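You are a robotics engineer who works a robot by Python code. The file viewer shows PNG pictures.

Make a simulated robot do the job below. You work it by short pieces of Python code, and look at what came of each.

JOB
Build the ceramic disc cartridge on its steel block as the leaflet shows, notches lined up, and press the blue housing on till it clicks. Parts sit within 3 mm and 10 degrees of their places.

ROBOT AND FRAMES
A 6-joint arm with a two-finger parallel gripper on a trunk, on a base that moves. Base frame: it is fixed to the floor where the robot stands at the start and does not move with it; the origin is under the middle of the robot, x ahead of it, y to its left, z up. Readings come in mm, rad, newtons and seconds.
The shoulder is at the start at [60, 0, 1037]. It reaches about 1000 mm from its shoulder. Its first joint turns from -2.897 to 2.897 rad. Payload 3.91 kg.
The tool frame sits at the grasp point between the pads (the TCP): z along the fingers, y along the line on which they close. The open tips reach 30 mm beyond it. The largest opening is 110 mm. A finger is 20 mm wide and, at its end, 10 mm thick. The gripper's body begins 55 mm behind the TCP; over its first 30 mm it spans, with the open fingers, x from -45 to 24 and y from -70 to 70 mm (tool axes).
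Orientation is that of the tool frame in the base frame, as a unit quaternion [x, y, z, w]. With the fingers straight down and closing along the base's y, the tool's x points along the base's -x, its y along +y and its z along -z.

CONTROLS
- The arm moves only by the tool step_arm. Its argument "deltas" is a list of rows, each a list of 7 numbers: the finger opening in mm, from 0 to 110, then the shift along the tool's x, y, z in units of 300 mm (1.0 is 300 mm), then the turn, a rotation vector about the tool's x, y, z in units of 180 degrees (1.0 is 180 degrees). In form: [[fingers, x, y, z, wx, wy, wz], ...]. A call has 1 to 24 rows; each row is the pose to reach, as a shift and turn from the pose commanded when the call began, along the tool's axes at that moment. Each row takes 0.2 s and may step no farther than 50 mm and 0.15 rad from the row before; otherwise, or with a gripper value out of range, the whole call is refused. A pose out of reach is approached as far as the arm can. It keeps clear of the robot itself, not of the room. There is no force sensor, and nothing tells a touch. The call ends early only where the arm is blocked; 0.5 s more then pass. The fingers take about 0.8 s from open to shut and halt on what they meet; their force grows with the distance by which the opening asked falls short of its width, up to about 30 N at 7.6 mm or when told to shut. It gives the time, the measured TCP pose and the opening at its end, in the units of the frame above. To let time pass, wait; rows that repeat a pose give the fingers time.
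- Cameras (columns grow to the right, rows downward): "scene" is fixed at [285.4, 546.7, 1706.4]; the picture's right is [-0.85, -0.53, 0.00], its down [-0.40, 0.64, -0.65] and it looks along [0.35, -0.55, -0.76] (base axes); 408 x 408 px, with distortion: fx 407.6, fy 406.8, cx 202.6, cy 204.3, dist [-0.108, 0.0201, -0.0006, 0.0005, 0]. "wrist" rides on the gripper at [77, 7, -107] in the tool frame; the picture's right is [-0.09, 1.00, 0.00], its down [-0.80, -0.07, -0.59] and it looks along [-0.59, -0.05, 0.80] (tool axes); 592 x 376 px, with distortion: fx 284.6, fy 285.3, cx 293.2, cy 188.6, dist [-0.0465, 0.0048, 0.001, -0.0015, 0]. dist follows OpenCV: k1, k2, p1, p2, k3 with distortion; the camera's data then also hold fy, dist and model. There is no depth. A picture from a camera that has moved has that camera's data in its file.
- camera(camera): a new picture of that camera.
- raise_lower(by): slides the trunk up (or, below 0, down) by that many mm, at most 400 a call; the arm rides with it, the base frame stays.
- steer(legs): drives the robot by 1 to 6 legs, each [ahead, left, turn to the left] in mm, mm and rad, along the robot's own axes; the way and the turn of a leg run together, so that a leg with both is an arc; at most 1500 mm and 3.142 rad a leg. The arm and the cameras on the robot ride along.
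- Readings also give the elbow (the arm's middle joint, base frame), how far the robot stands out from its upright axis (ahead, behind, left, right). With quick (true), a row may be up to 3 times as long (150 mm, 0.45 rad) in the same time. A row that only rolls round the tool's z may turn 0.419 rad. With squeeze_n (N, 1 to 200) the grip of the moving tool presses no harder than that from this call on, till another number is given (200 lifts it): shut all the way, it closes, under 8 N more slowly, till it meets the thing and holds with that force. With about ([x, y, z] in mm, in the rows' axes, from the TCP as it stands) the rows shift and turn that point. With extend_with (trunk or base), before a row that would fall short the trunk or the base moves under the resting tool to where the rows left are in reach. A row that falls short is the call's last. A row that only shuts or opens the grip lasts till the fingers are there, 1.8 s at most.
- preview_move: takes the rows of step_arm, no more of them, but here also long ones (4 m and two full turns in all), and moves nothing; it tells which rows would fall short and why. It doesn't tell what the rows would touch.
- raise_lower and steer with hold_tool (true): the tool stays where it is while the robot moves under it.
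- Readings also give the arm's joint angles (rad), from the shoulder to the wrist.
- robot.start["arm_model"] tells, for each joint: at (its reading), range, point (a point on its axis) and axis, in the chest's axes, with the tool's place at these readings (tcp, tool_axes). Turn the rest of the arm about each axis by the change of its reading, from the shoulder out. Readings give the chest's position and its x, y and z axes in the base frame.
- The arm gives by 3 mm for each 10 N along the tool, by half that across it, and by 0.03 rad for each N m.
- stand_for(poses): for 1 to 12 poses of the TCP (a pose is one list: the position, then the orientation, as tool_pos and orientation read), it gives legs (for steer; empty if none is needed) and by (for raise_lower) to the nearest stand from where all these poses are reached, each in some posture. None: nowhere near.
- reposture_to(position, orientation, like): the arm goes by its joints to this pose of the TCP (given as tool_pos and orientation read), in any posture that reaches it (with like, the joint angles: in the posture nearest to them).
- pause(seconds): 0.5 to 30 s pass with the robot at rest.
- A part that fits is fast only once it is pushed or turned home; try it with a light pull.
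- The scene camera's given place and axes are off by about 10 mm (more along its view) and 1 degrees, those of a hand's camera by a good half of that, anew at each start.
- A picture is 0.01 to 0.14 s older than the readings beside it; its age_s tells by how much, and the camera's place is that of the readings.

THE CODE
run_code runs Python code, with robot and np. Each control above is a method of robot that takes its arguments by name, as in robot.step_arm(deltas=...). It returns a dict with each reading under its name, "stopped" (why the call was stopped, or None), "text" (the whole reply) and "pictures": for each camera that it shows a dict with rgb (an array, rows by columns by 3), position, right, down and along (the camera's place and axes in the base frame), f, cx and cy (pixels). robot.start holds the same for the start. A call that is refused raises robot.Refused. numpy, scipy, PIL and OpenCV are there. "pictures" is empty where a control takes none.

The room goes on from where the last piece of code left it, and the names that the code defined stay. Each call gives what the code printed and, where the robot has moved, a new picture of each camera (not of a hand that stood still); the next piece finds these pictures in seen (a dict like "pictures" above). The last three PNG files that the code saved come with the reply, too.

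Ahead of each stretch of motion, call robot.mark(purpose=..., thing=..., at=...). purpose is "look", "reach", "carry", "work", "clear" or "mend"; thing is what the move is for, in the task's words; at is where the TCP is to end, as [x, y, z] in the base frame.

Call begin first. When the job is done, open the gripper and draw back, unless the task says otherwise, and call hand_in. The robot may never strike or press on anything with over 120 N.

Request:
begin()

```text
The code runs in /workdir/runs/start0.
time_s: 0.0
tool_pos: [128.3, -444.0, 1093.2]
orientation: [0.0, 1.0, 0.001, -0.001]
width: 110.0
joint angles: [1.269, 0.384, 0.0, 1.492, 0.0, 1.265, -1.269]
elbow: [94.6, -110.5, 1453.2]
trunk travel left (down, up): [-452.0, 88.0]
robot x, y, heading: [-1.2, -0.5, 0.004]
stands out: [280.0, 280.0, 280.0, 514.0]
chest position: [-0.4, -2.7, 1036.6]
chest axes: [[1.0, 0.0, 0.0002], [0.0, 1.0, 0.0013], [-0.0002, -0.0013, 1.0]]
at 0 s; pictures: scene, wrist
```

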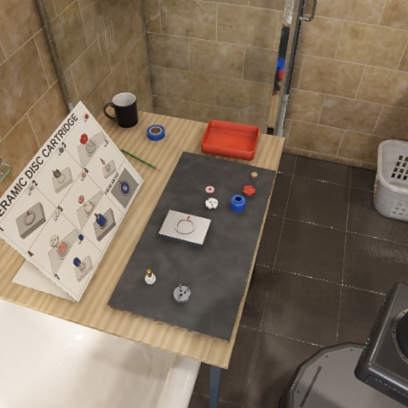

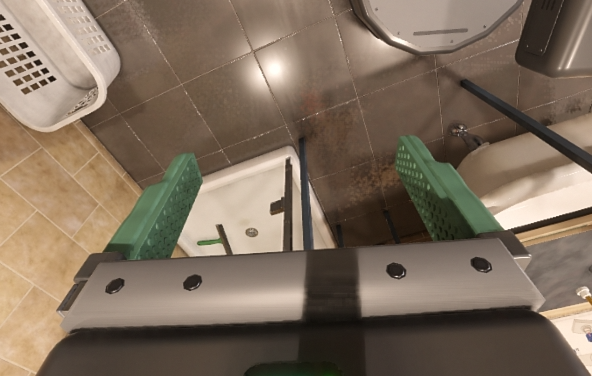

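```python
import pprint, cv2
from PIL import Image
s=robot.start
for k,v in s.items():
    if k!='pictures': print(k, v)
for c,p in s['pictures'].items():
    print(c,{k:v for k,v in p.items() if k!='rgb'})
im=s['pictures']['scene']['rgb']
Image.fromarray(im[90:310,0:160]).resize((160*6,220*6),Image.LANCZOS).save('a.png')
Image.fromarray(im[150:330,120:280]).resize((160*6,180*6),Image.LANCZOS).save('b.png')
```

```text
stopped None
text time_s: 0.0
tool_pos: [128.3, -444.0, 1093.2]
orientation: [0.0, 1.0, 0.001, -0.001]
width: 110.0
joint angles: [1.269, 0.384, 0.0, 1.492, 0.0, 1.265, -1.269]
elbow: [94.6, -110.5, 1453.2]
trunk travel left (down, up): [-452.0, 88.0]
robot x, y, heading: [-1.2, -0.5, 0.004]
stands out: [280.0, 280.0, 280.0, 514.0]
chest position: [-0.4, -2.7, 1036.6]
chest axes: [[1.0, 0.0, 0.0002], [0.0, 1.0, 0.0013], [-0.0002, -0.0013, 1.0]]
time_s 0.0
tool_pos [128.3, -444.0, 1093.2]
orientation [0.0, 1.0, 0.001, -0.001]
width 110.0
joint angles [1.269, 0.384, 0.0, 1.492, 0.0, 1.265, -1.269]
elbow [94.6, -110.5, 1453.2]
trunk travel left (down, up) [-452.0, 88.0]
robot x, y, heading [-1.2, -0.5, 0.004]
stands out [280.0, 280.0, 280.0, 514.0]
chest position [-0.4, -2.7, 1036.6]
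chest axes [[1.0, 0.0, 0.0002], [0.0, 1.0, 0.0013], [-0.0002, -0.0013, 1.0]]
arm_model {'at': [1.2692, 0.3838, 0.0, 1.49295, -0.00017, 1.26467, -1.26938], 'range': [[-2.86234, 2.86234], [-1.46608, 2.05949], [0.0, 0.0], [0.03491, 2.6529], [-2.86234, 2.86234], [-2.00713, 2.00713], [-3.00197, 3.00197]], 'point': [[60.2, 1.1, -179.9], [60.2, 1.3, 0.1], [74.6, -44.6, 119.8], [94.3, -107.6, 417.7], [122.5, -198.2, 335.4], [129.6, -440.5, 262.0], [129.6, -440.6, 192.0]], 'axis': [[-0.0002, -0.0013, -1.0], [0.9549, 0.297, -0.0006], [0.0, 0.0, 0.0], [0.9549, 0.297, -0.0006], [0.2831, -0.9109, -0.3001], [0.9549, 0.297, -0.0007], [-0.0002, -0.0015, -1.0]], 'slides': [False, False, False, False, False, False, False], 'tcp': [129.6, -440.8, 57.0], 'tool_axes': [[-1.0, -0.0002, 0.0002], [-0.0002, 1.0, -0.0015], [-0.0002, -0.0015, -1.0]]}
scene {'position': array([ 285.4,  546.7, 1706.4]), 'right': array([-0.8486, -0.5291,  0.    ]), 'down': array([-0.4007,  0.6428, -0.6529]), 'along': array([ 0.3454, -0.554 , -0.7574]), 'f': 407.6, 'cx': 202.6, 'cy': 204.3, 'fy': 406.8, 'dist': array([-0.108 ,  0.0201, -0.0006,  0.0005,  0.    ]), 'model': 'radial', 'age_s': 0.024}
wrist {'position': array([  49.9, -436.4, 1201. ]), 'right': array([8.760e-02, 9.961e-01, 6.000e-04]), 'down': array([ 0.8014, -0.0709,  0.5939]), 'along': array([ 0.5916, -0.0515, -0.8046]), 'f': 284.6, 'cx': 293.2, 'cy': 188.6, 'fy': 285.3, 'dist': array([-0.0465,  0.0048,  0.001 , -0.0015,  0.    ]), 'model': 'radial', 'age_s': 0.023}
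at 0 s; pictures: a.png, b.png
```

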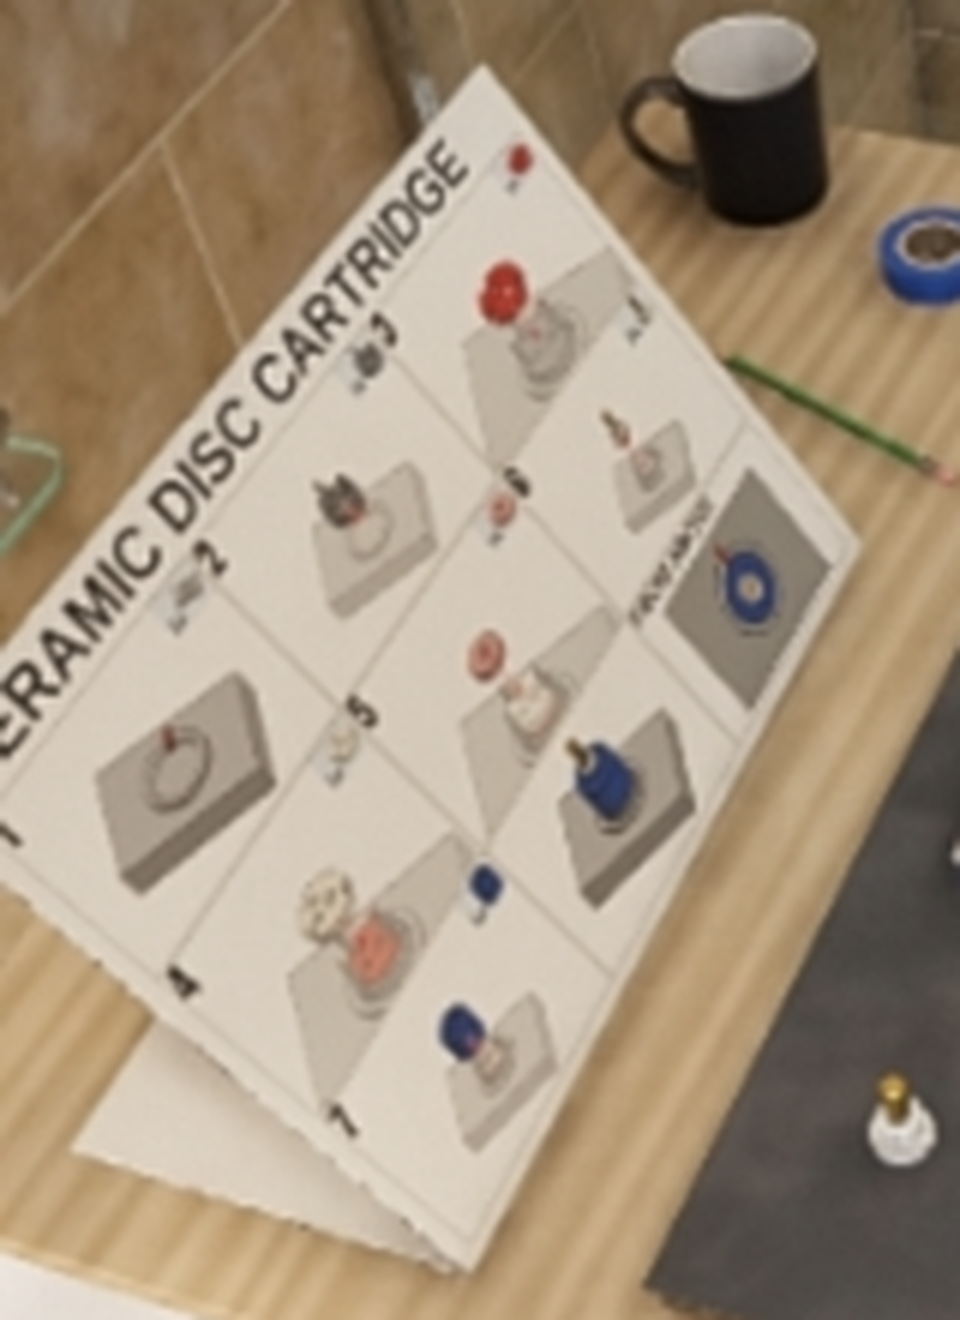

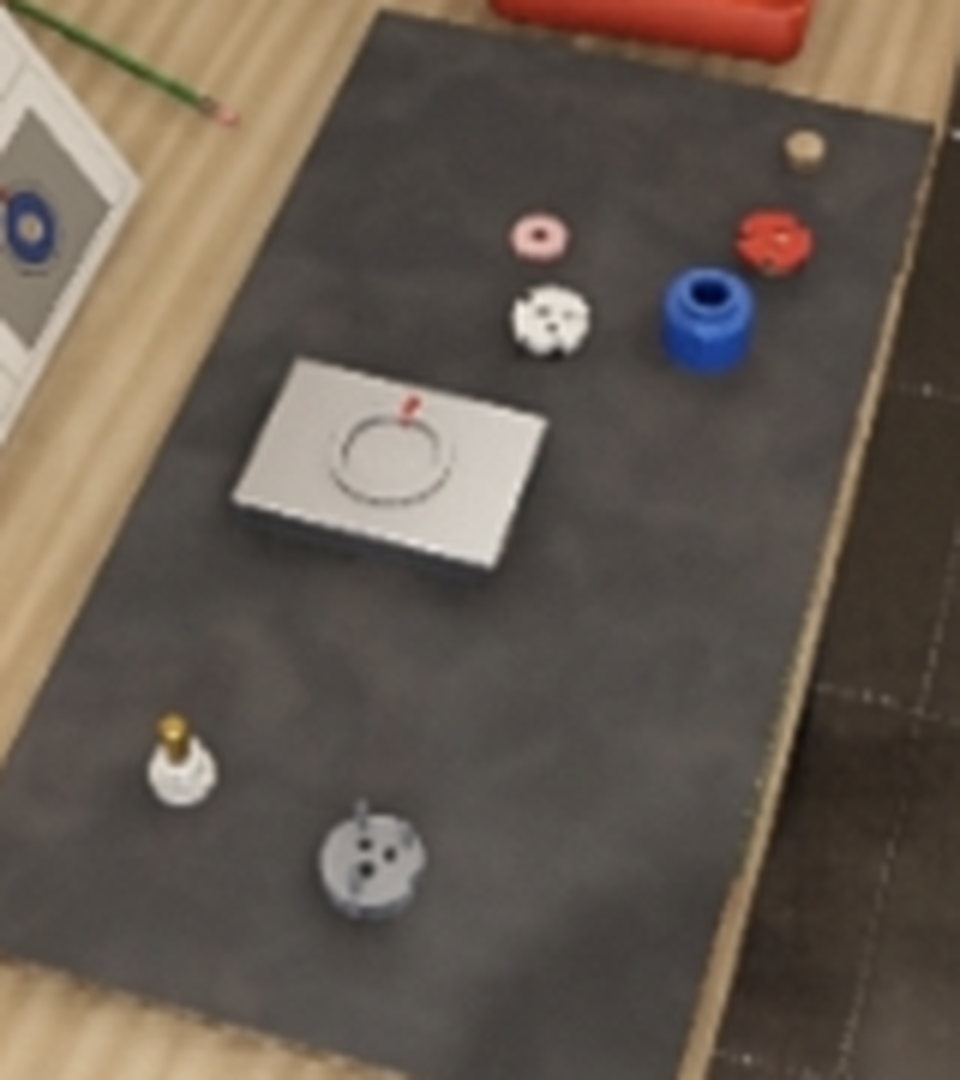

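```python
from scipy.spatial.transform import Rotation as Rot
from scipy.optimize import least_squares
np.set_printoptions(precision=3,suppress=True,linewidth=150)
def KD(p): return np.array([[p['f'],0,p['cx']],[0,p['fy'],p['cy']],[0,0,1.]]), np.array(p['dist'],float)
def RC(p):
    R=np.array([p['right'],p['down'],p['along']],float).T
    u,_,vt=np.linalg.svd(R); return u@vt
def ray(p,uv):
    K,D=KD(p); uv=np.array(uv,float).reshape(-1,1,2)
    n=cv2.undistortPointsIter(uv,K,D,None,None,(3,50,1e-9)).reshape(-1,2)
    d=np.c_[n,np.ones(len(n))]@RC(p).T
    return d/np.linalg.norm(d,axis=1)[:,None]
def bp(p,uv,z):
    d=ray(p,uv); o=np.array(p['position'],float)
    return (o+d*((z-o[2])/d[:,2])[:,None]).squeeze()
def proj(p,X):
    K,D=KD(p); X=np.array(X,float).reshape(-1,3)
    c=(X-np.array(p['position']))@RC(p)
    x=c[:,0]/c[:,2]; y=c[:,1]/c[:,2]; r2=x*x+y*y
    k=1+D[0]*r2+D[1]*r2*r2+D[4]*r2**3
    xd=x*k+2*D[2]*x*y+D[3]*(r2+2*x*x); yd=y*k+D[2]*(r2+2*y*y)+2*D[3]*x*y
    return np.c_[K[0,0]*xd+K[0,2],K[1,1]*yd+K[1,2]].squeeze()
def tri(obs):
    A=np.zeros((3,3));b=np.zeros(3)
    for p,uv in obs:
        d=ray(p,uv)[0];M=np.eye(3)-np.outer(d,d);A+=M;b+=M@np.array(p['position'])
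    X=np.linalg.solve(A,b)
    return X,[proj(p,X)-np.array(uv) for p,uv in obs]
def crop(p,u0,v0,u1,v1,k,name,grid=False):
    im=p['rgb'] if isinstance(p,dict) else p
    o=cv2.resize(np.ascontiguousarray(im[v0:v1,u0:u1]),None,fx=k,fy=k,interpolation=cv2.INTER_CUBIC)
    Image.fromarray(o).save(name)
    return o
S0=s['pictures']['scene'];W0=s['pictures']['wrist']
crop(W0,492,200,592,376,6,'a.png')
print(tri([(S0,(150,278)),(W0,(583,291))]))
for z in (700,750,800,850,900):
    print(z); print(bp(S0,[(185,226),(182,294),(150,278),(249,190),(211,203),(210,189),(238,204),(254,175),(228,366),(284,137)],z))
```

```text
(array([663.622, 182.829, 841.258]), [array([-0.097, -0.234]), array([ 0.111, -0.243])])
700
[[ 743.574  -84.423  700.   ]
 [ 619.679  117.794  700.   ]
 [ 724.688  123.884  700.   ]
 [ 645.498 -326.075  700.   ]
 [ 724.031 -208.717  700.   ]
 [ 759.277 -260.477  700.   ]
 [ 646.987 -251.642  700.   ]
 [ 663.854 -398.668  700.   ]
 [ 412.856  224.318  700.   ]
 [ 660.136 -643.882  700.   ]]
750
[[ 720.811  -53.068  750.   ]
 [ 603.072  139.103  750.   ]
 [ 702.864  144.89   750.   ]
 [ 627.608 -282.713  750.   ]
 [ 702.239 -171.186  750.   ]
 [ 735.734 -220.375  750.   ]
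 [ 629.022 -211.979  750.   ]
 [ 645.052 -351.7    750.   ]
 [ 406.524  240.334  750.   ]
 [ 641.518 -584.731  750.   ]]
800
[[ 698.048  -21.712  800.   ]
 [ 586.464  160.412  800.   ]
 [ 681.039  165.897  800.   ]
 [ 609.718 -239.352  800.   ]
 [ 680.447 -133.656  800.   ]
 [ 712.191 -180.273  800.   ]
 [ 611.058 -172.316  800.   ]
 [ 626.25  -304.732  800.   ]
 [ 400.192  256.351  800.   ]
 [ 622.901 -525.58   800.   ]]
850
[[ 675.285    9.643  850.   ]
 [ 569.856  181.721  850.   ]
 [ 659.214  186.903  850.   ]
 [ 591.827 -195.991  850.   ]
 [ 658.655  -96.125  850.   ]
 [ 688.648 -140.171  850.   ]
 [ 593.094 -132.652  850.   ]
 [ 607.447 -257.765  850.   ]
 [ 393.86   272.368  850.   ]
 [ 604.283 -466.43   850.   ]]
900
[[ 652.522   40.999  900.   ]
 [ 553.249  203.03   900.   ]
 [ 637.389  207.909  900.   ]
 [ 573.937 -152.63   900.   ]
 [ 636.863  -58.594  900.   ]
 [ 665.105 -100.068  900.   ]
 [ 575.129  -92.989  900.   ]
 [ 588.645 -210.797  900.   ]
 [ 387.527  288.384  900.   ]
 [ 585.665 -407.279  900.   ]]
at 0 s; pictures: a.png
```

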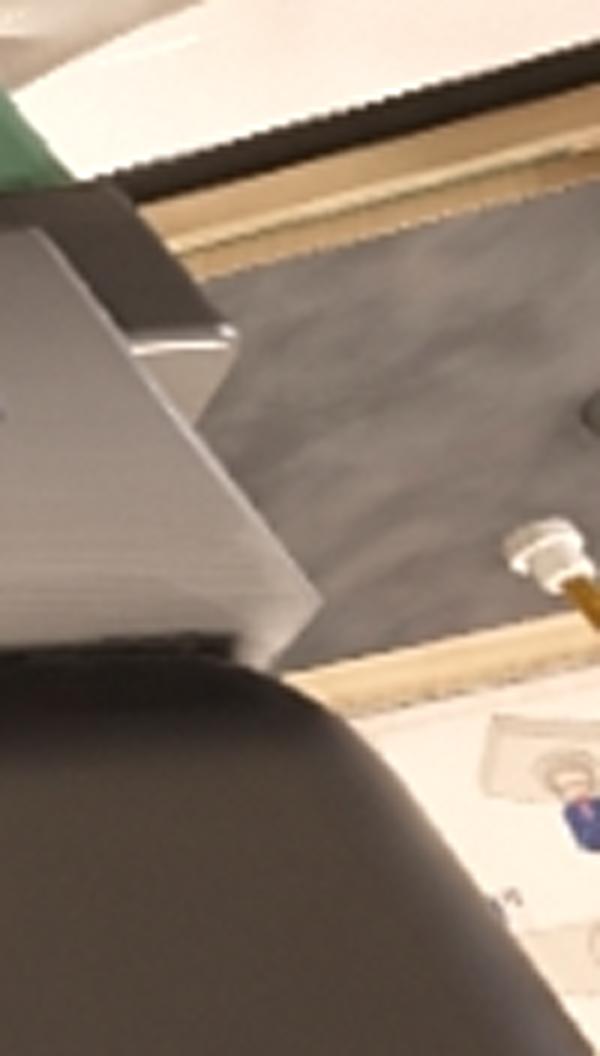

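```python
zt=835
BR=bp(S0,(143.5,180.5),zt+3);BL=bp(S0,(78.3,302),zt+3)
print(BR,BL,np.linalg.norm(BR-BL))
e=(BR-BL)/np.linalg.norm(BR-BL)
d=ray(S0,(80.5,100.7))[0];o=S0['position']
t=((BR-o)@e)/(d@e);TR=o+t*d;print(TR,np.linalg.norm(TR-BR))
up=(TR-BR);W=np.linalg.norm(BR-BL);H=np.linalg.norm(up)
def rect(p,O,ex,ey,w,h,k):
    X,Y=np.meshgrid(np.arange(int(w*k))/k,np.arange(int(h*k))/k)
    P=O+X[...,None]*ex+Y[...,None]*ey
    uv=proj(p,P.reshape(-1,3)).reshape(X.shape+(2,)).astype(np.float32)
    return cv2.remap(np.ascontiguousarray(p['rgb']),uv[...,0],uv[...,1],cv2.INTER_CUBIC)
TL=BL+up
Image.fromarray(rect(S0,TL,e,-up/H,W,H,3.5)).save('a.png')
Image.fromarray(rect(S0,np.array([800,280,835.]),np.array([0,-1,0.]),np.array([-1,0,0.]),660,400,2.2)).save('b.png')
print(bp(S0,[(185,226),(182,294),(150,278),(249,190),(211,203),(210,189),(238,204),(254,175),(228,366),(284,137),(124,124),(230,150)],838))
```

```text
[879.885 -74.937 838.   ] [769.122 326.273 838.   ] 416.21874933120085
[1022.382  -35.598 1093.719] 295.3728636335645
[[ 680.748    2.118  838.   ]
 [ 573.842  176.607  838.   ]
 [ 664.452  181.861  838.   ]
 [ 596.121 -206.398  838.   ]
 [ 663.885 -105.132  838.   ]
 [ 694.298 -149.795  838.   ]
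 [ 597.405 -142.172  838.   ]
 [ 611.96  -269.037  838.   ]
 [ 395.379  268.524  838.   ]
 [ 608.751 -480.626  838.   ]
 [1102.115 -254.594  838.   ]
 [ 728.422 -328.855  838.   ]]
at 0 s; pictures: a.png, b.png
```

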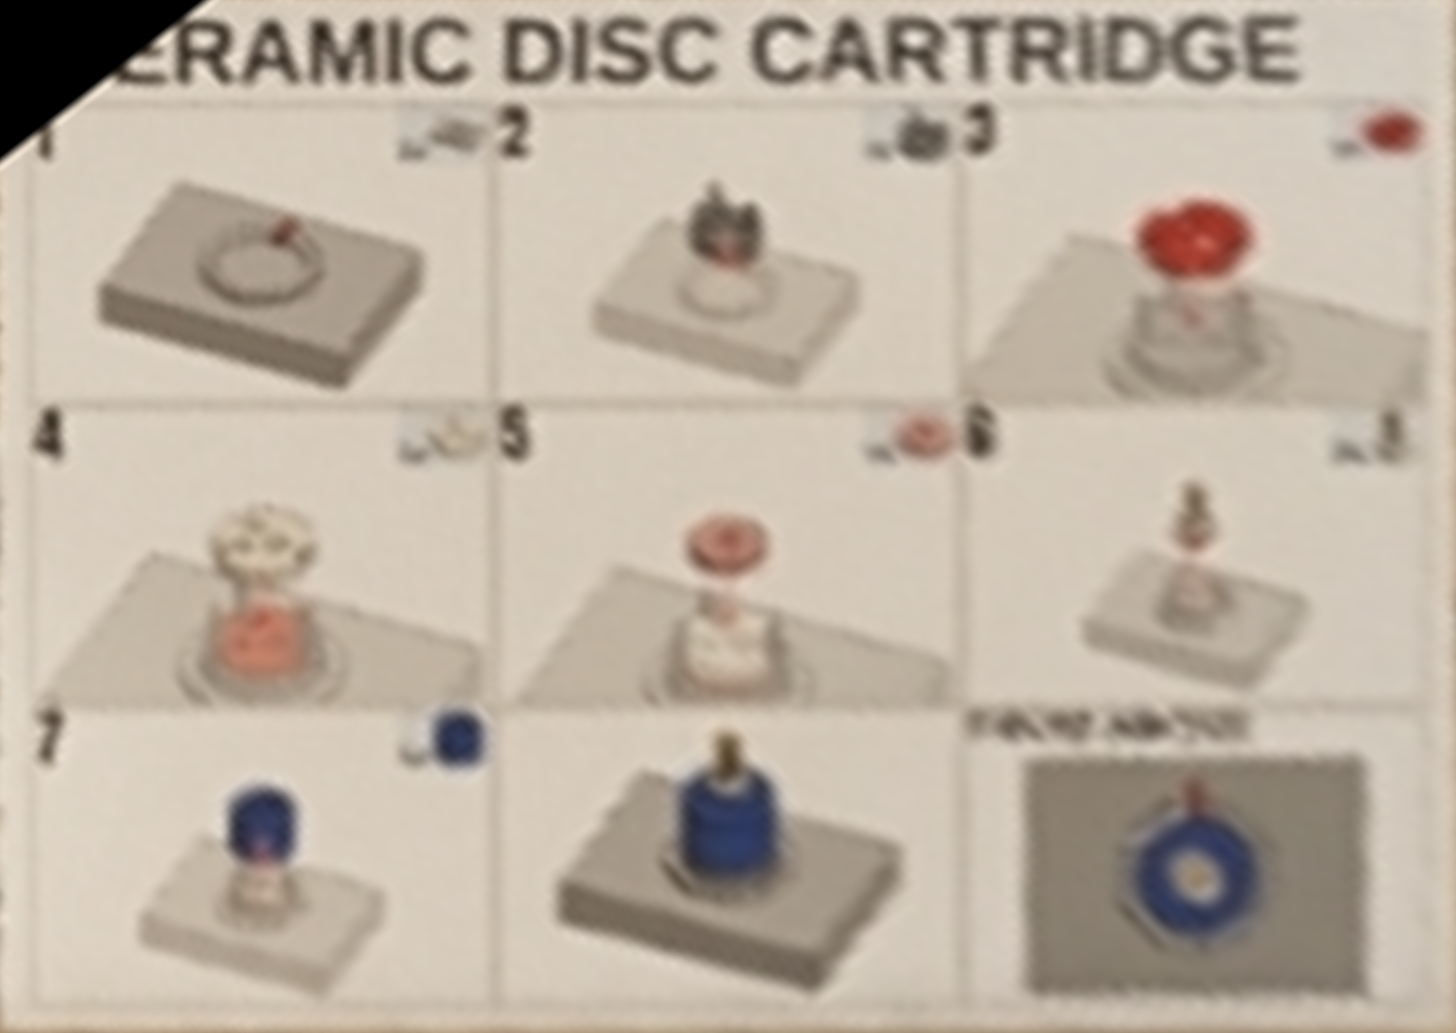

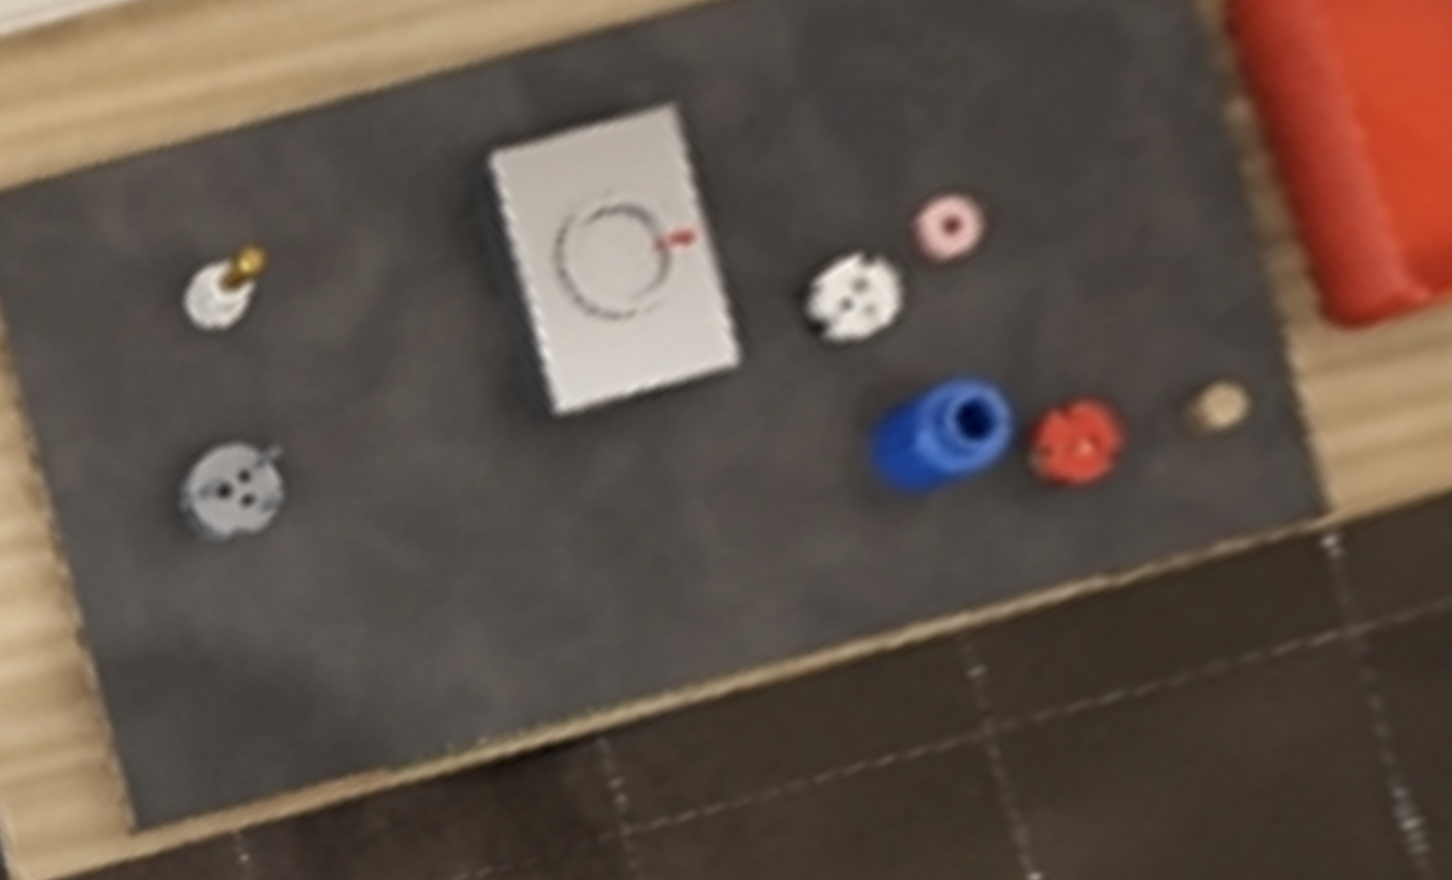

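```python
import pickle, time
from scipy.spatial.transform import Slerp
R0=np.diag([-1.,1,-1])
def RT(yaw,tilt=0,roll=0): return Rot.from_euler('z',yaw,degrees=True).as_matrix()@Rot.from_euler('y',-tilt,degrees=True).as_matrix()@Rot.from_euler('x',roll,degrees=True).as_matrix()@R0
cmd={'p':np.array(s['tool_pos'],float),'R':Rot.from_quat(s['orientation']).as_matrix(),'w':110.}
last=s
def rows_for(poses):
    out=[]
    for p,R,w in poses:
        d=cmd['R'].T@(np.array(p)-cmd['p'])/300
        r=Rot.from_matrix(cmd['R'].T@R).as_rotvec()/np.pi
        out.append([float(np.clip(w,0,110))]+[float(x) for x in d]+[float(x) for x in r])
    return out
def show(r):
    R=Rot.from_quat(r['orientation']).as_matrix()
    e=Rot.from_matrix(R@cmd['R'].T).as_rotvec(degrees=True)
    print('t',r['time_s'],'pos',r['tool_pos'],'err',np.array(r['tool_pos'])-cmd['p'],'rot err',e,'yaw',round(float(np.degrees(np.arctan2(-R[0,1],R[1,1]))),2),'w',r['width'],'stopped',r['stopped'],'q',r['joint angles'])
def send(poses,**kw):
    global last
    for i in range(0,len(poses),24):
        ch=poses[i:i+24]
        r=robot.step_arm(deltas=rows_for(ch),**kw); last=r
        cmd['p']=np.array(ch[-1][0],float);cmd['R']=ch[-1][1];cmd['w']=ch[-1][2]
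        show(r)
        if r['stopped']:
            print(r['text']);break
    return r
def plan(wps,v=42,a=0.125,nmin=2,smooth=25):
    # wps: list of (p,R,w); rounded polyline with eased speed
    P=[cmd['p']]+[np.array(w[0],float) for w in wps];Rs=[cmd['R']]+[w[1] for w in wps];Ws=[cmd['w']]+[w[2] for w in wps]
    L=[max(np.linalg.norm(P[i+1]-P[i])/v,Rot.from_matrix(Rs[i].T@Rs[i+1]).magnitude()/a,1e-3) for i in range(len(wps))]
    T=np.r_[0,np.cumsum(L)];sl=Slerp(T,Rot.from_matrix(Rs));P=np.array(P)
    n=max(nmin,int(np.ceil(T[-1]+1.5)))
    sp=np.ones(n)
    if n>=4: sp[0]=0.55;sp[-1]=0.3;sp[-2]=0.7
    ts=np.cumsum(sp)/sp.sum()*T[-1];ts[-1]=T[-1]
    out=[]
    for t in ts:
        h=min(smooth/v,t,T[-1]-t)
        tt=np.clip(t+np.linspace(-h,h,7),0,T[-1])
        p=np.array([np.interp(tt,T,P[:,k]).mean() for k in range(3)])
        out.append((p,sl(min(t,T[-1])).as_matrix(),float(np.interp(t,T,Ws))))
    return out
views={}
def snap(name,cam='wrist'):
    r=robot.camera(camera=cam);p=r['pictures'][cam]
    p['tool_pos']=np.array(r.get('tool_pos',last['tool_pos']),float);p['tool_R']=Rot.from_quat(r.get('orientation',last['orientation'])).as_matrix();p['width']=r.get('width',last['width'])
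    views[name]=p;pickle.dump(views,open('views.pkl','wb'));return p
pl=plan([((480,-260,1020),RT(8),110),((655,-135,965),RT(12),110)])
print(len(pl));print(robot.preview_move(deltas=rows_for(pl))['text'])
```

```text
17
every row is in reach
at 0 s; pictures: scene, wrist
```

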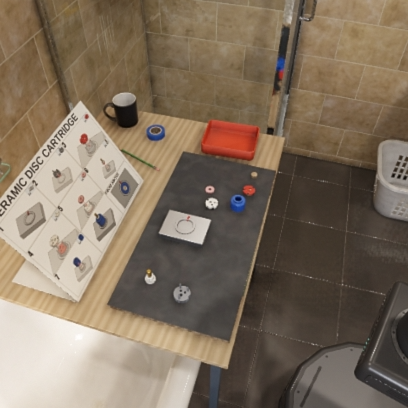

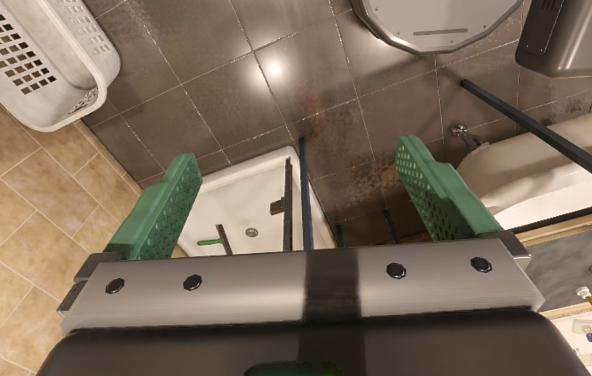

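```python
robot.mark(purpose="look",thing="cartridge parts and steel block",at=[640,-135,960])
send(plan([((640,-135,960),RT(12),110)]))
p=snap('v1');print({k:v for k,v in p.items() if k!='rgb'})
crop(p,100,0,592,260,3,'a.png');
```

```text
t 4.5 pos [642.1, -134.0, 959.9] err [ 2.1  1.  -0.1] rot err [-0.33  -0.15  -0.408] yaw 11.59 w 110.0 stopped None q [0.115, 0.838, 0.0, 1.166, -0.005, 1.134, -0.318]
{'position': array([ 564.9, -141.6, 1067.6]), 'right': array([-0.116,  0.993, -0.002]), 'down': array([0.798, 0.094, 0.595]), 'along': array([ 0.591,  0.067, -0.804]), 'f': 284.6, 'cx': 293.2, 'cy': 188.6, 'fy': 285.3, 'dist': array([-0.046,  0.005,  0.001, -0.002,  0.   ]), 'model': 'radial', 'age_s': 0.034, 'tool_pos': array([ 642.1, -134. ,  959.9]), 'tool_R': array([[-0.98 , -0.201,  0.003],
       [-0.201,  0.98 , -0.006],
       [-0.001, -0.006, -1.   ]]), 'width': 110.0}
at 4 s; pictures: scene, wrist, a.png
```

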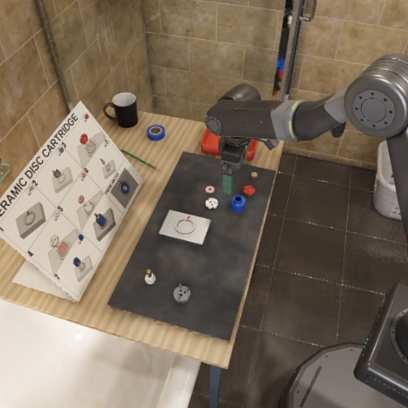

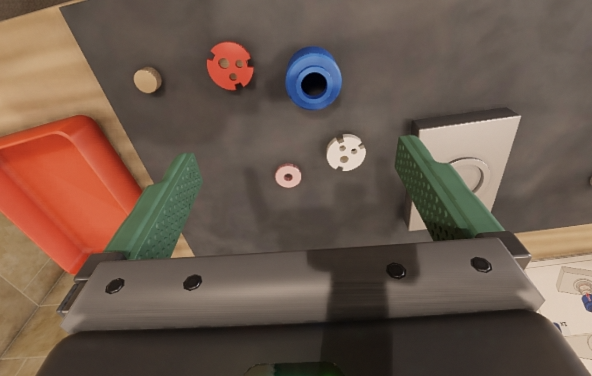

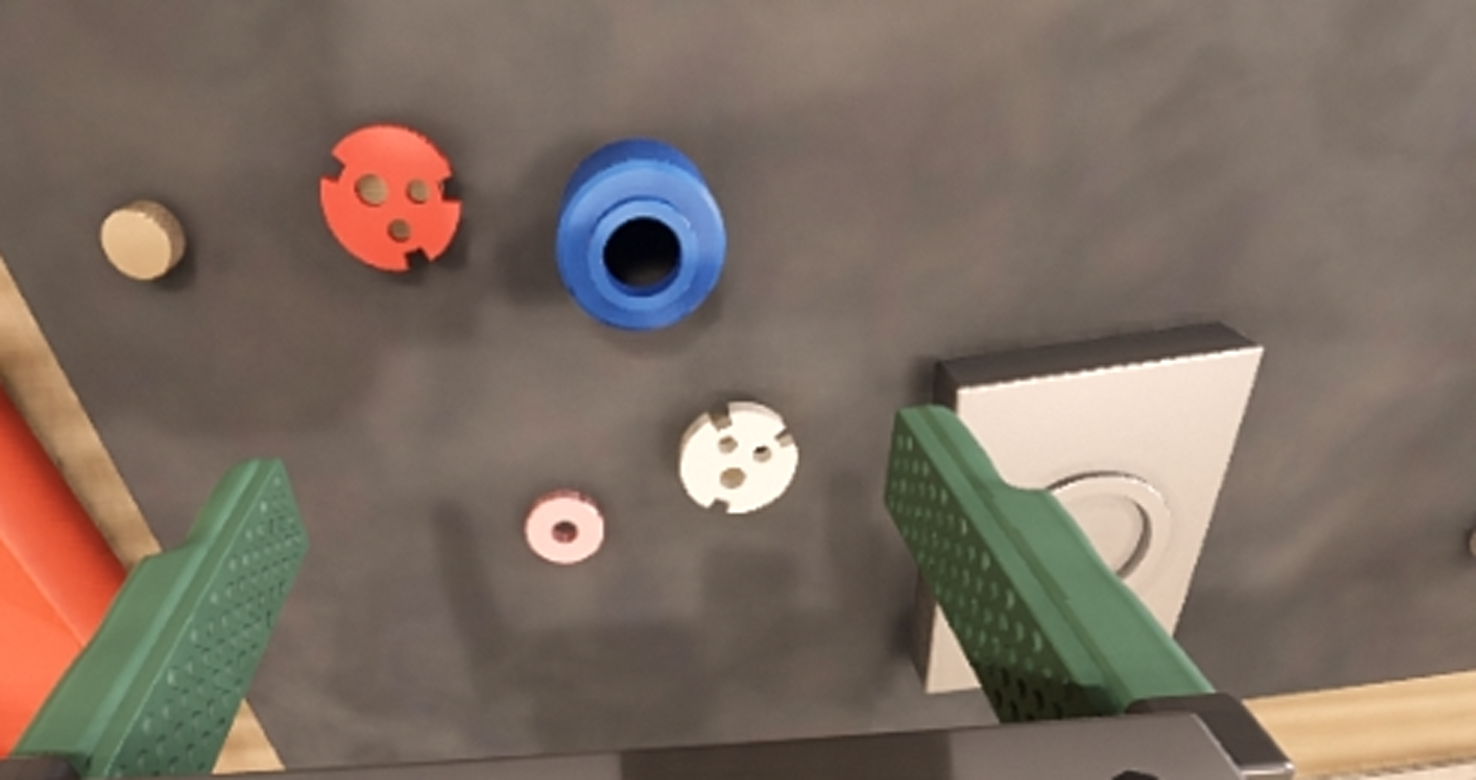

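```python
p=views['v1']
crop(p,120,25,360,125,6,'a.png');crop(p,260,120,380,200,10,'b.png')
for n,a,b in [('cork',(254,174.5),(146,80.5)),('red',(249,190),(230.3,65.6)),('white',(211.5,203),(346,152.5)),('pink',(209.7,189),(288,176.3)),('housing top',(238,198.3),(314,84.5)),('blk1',(211,219.7),(418.5,129.3)),('blk2',(202,244.5),(521,116)),('blk3',(169.3,209.5),(408.5,230.7))]:
    print(n,tri([(S0,a),(p,b)]))
```

```text
cork (array([ 609.708, -226.905,  887.358]), [array([-4.41, -2.54]), array([ -3.398, -25.696])])
red (array([ 600.107, -179.657,  869.514]), [array([-4.711, -2.237]), array([ -2.678, -24.728])])
white (array([660.236, -87.494, 867.951]), [array([-2.524, -2.502]), array([  2.672, -12.381])])
pink (array([ 689.114, -129.535,  869.066]), [array([-1.708, -2.322]), array([ 2.844, -9.503])])
housing top (array([ 603.5  , -124.264,  885.256]), [array([-4.003, -2.337]), array([  0.849, -21.787])])
blk1 (array([633.589, -37.256, 865.615]), [array([-3.312, -2.579]), array([  3.034, -15.018])])
blk2 (array([613.845,  41.11 , 860.398]), [array([-3.813, -2.583]), array([  4.154, -15.717])])
blk3 (array([740.694,  -7.045, 868.518]), [array([-1.31 , -1.995]), array([ 2.1  , -6.332])])
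at 4 s; pictures: a.png, b.png
```

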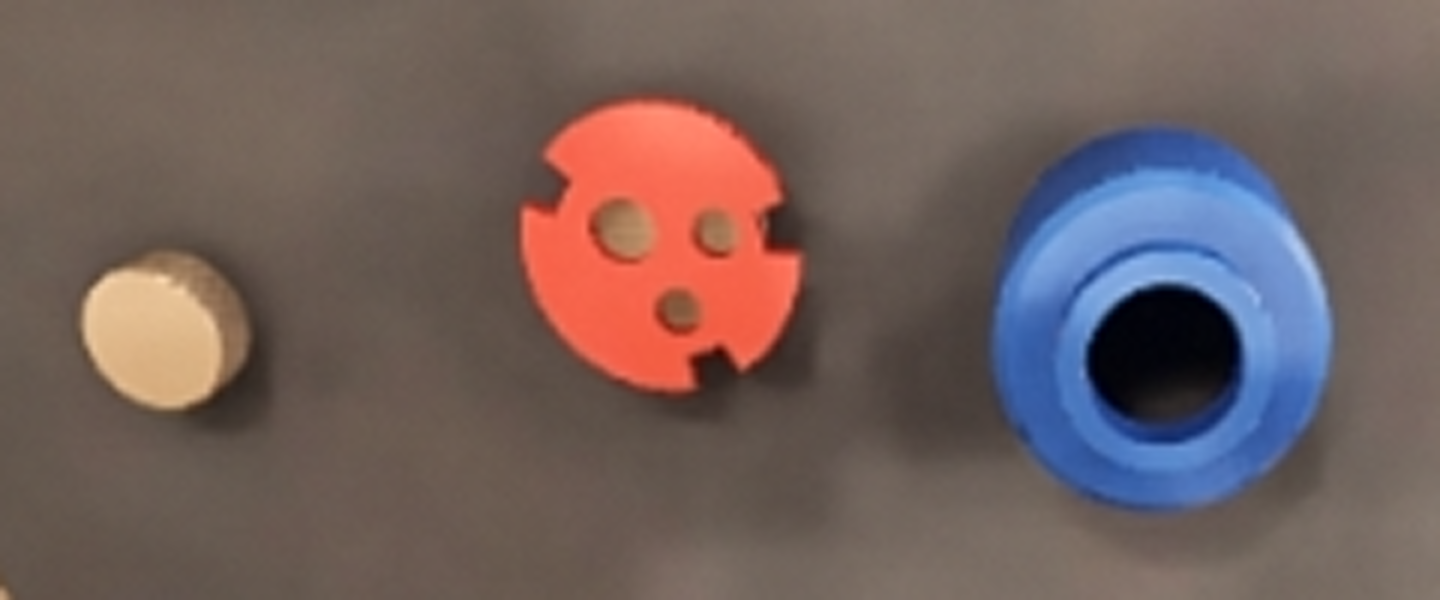

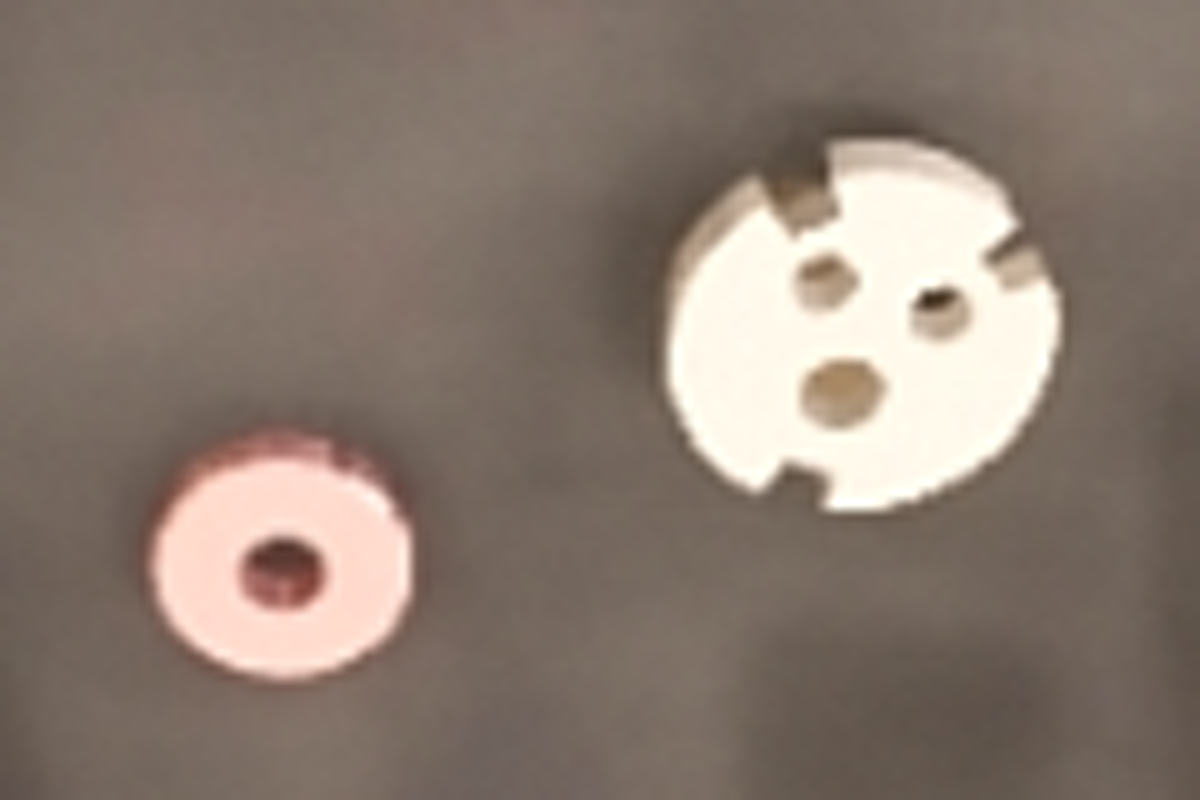

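```python
robot.mark(purpose="look",thing="steel block and its key mark",at=[680,10,950])
send(plan([((680,10,950),RT(20),110)]))
p=snap('v2')
crop(p,180,40,420,240,6,'a.png');
```

```text
t 6.6 pos [681.2, 11.5, 950.9] err [1.2 1.5 0.9] rot err [-0.339 -0.06  -0.303] yaw 19.7 w 110.0 stopped None q [-0.126, 0.897, 0.0, 1.079, -0.007, 1.166, -0.216]
at 7 s; pictures: scene, wrist, a.png
```

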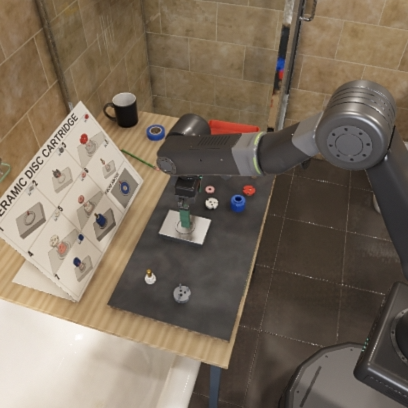

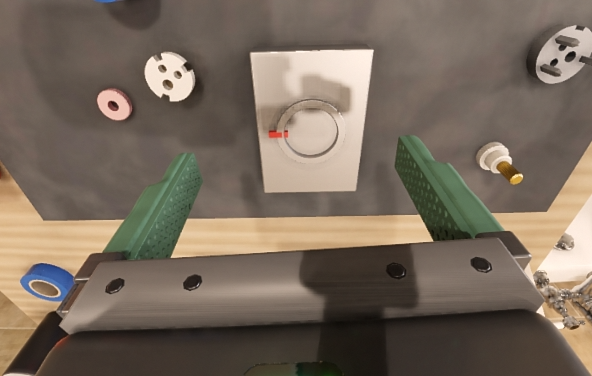

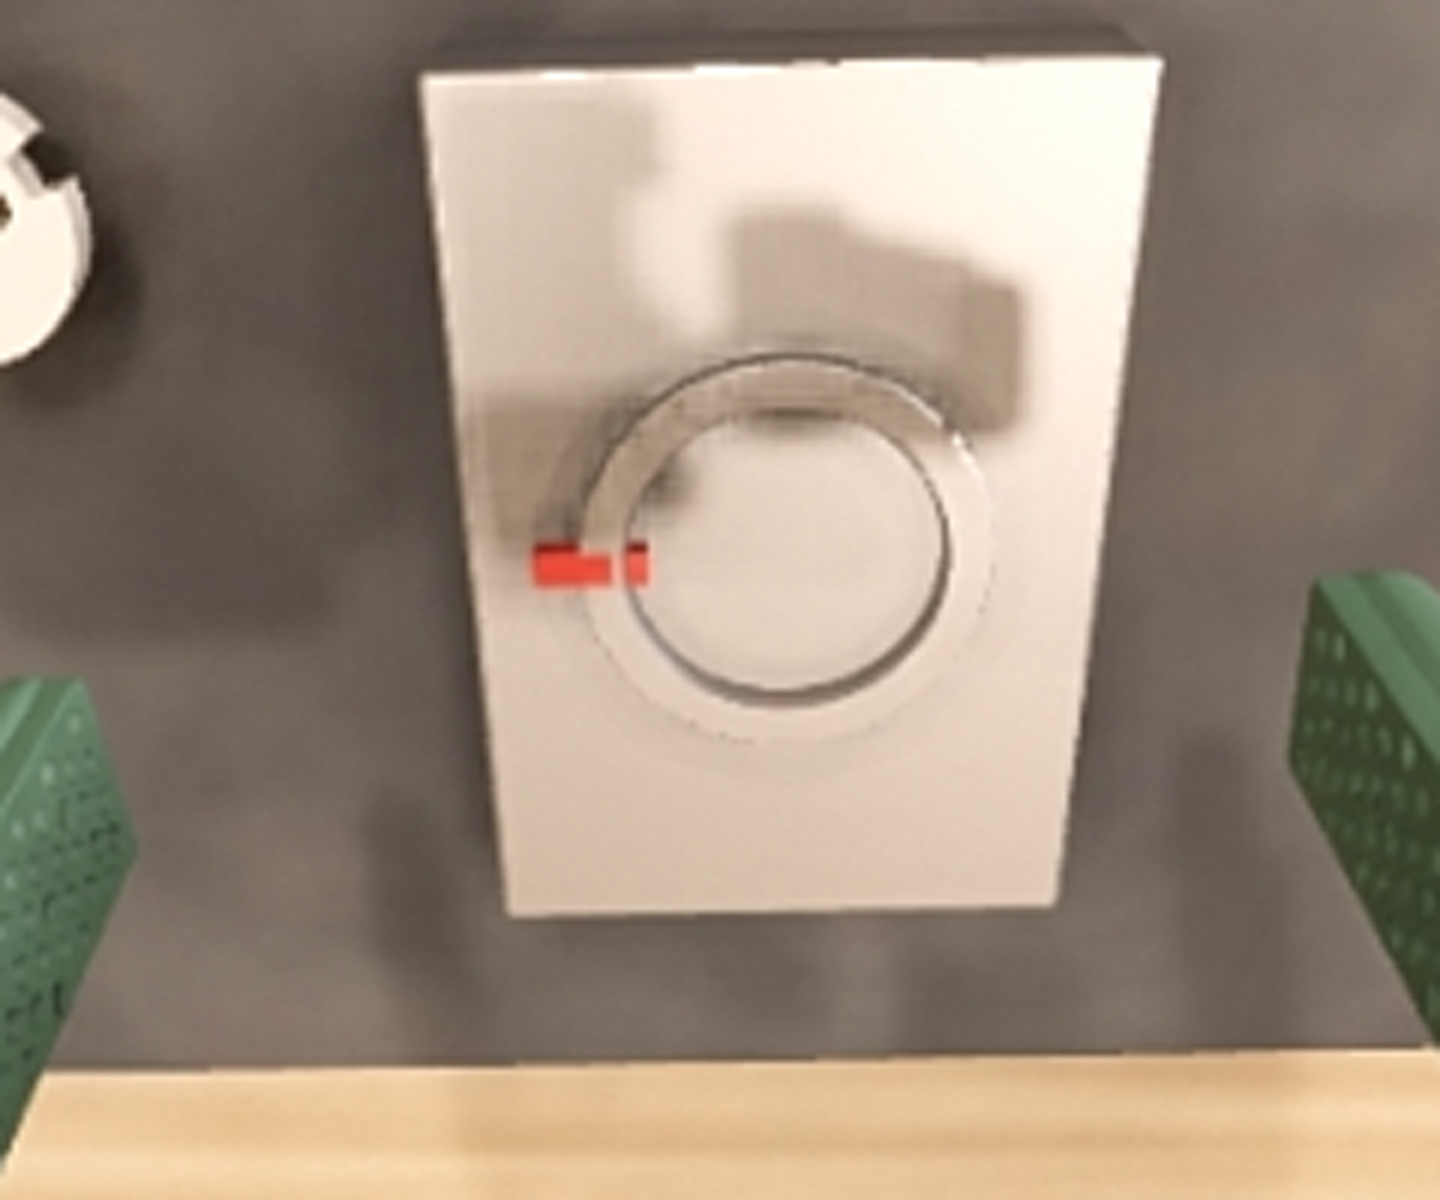

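```python
p=views['v2'];p1=views['v1']
crop(p,492,10,592,200,7,'a.png');crop(p,80,35,220,135,9,'b.png');crop(p1,390,90,540,240,8,'c.png')
def c2(x,y,u0,v0,k): return (u0+(x+0.5)/k-0.5,v0+(y+0.5)/k-0.5)
for n,a,b in [('blk1',(418.7,129.3),c2(419,74,180,40,6)),('blk2',(521,115.7),c2(1163,57,180,40,6)),('blk3',(408.3,230.7),c2(508,917,180,40,6)),('pink',c2(283,572,260,120,10),(114,106)),('whitebig',c2(843,393,260,120,10),(167.5,84.7))]:
    print(n,tri([(p1,a),(p,b)]))
```

```text
blk1 (array([651.024, -27.003, 850.76 ]), [array([ 0.283, -0.505]), array([-0.308,  0.629])])
blk2 (array([627.692,  53.17 , 851.507]), [array([ 0.701, -0.775]), array([-0.712,  0.985])])
blk3 (array([766.093,   6.433, 849.828]), [array([ 0.082, -0.278]), array([-0.137,  0.311])])
pink (array([ 721.371, -129.159,  836.092]), [array([ 0.037, -0.115]), array([-0.06 ,  0.132])])
whitebig (array([688.469, -82.042, 847.63 ]), [array([ 0.052, -0.136]), array([-0.071,  0.161])])
at 7 s; pictures: a.png, b.png, c.png
```

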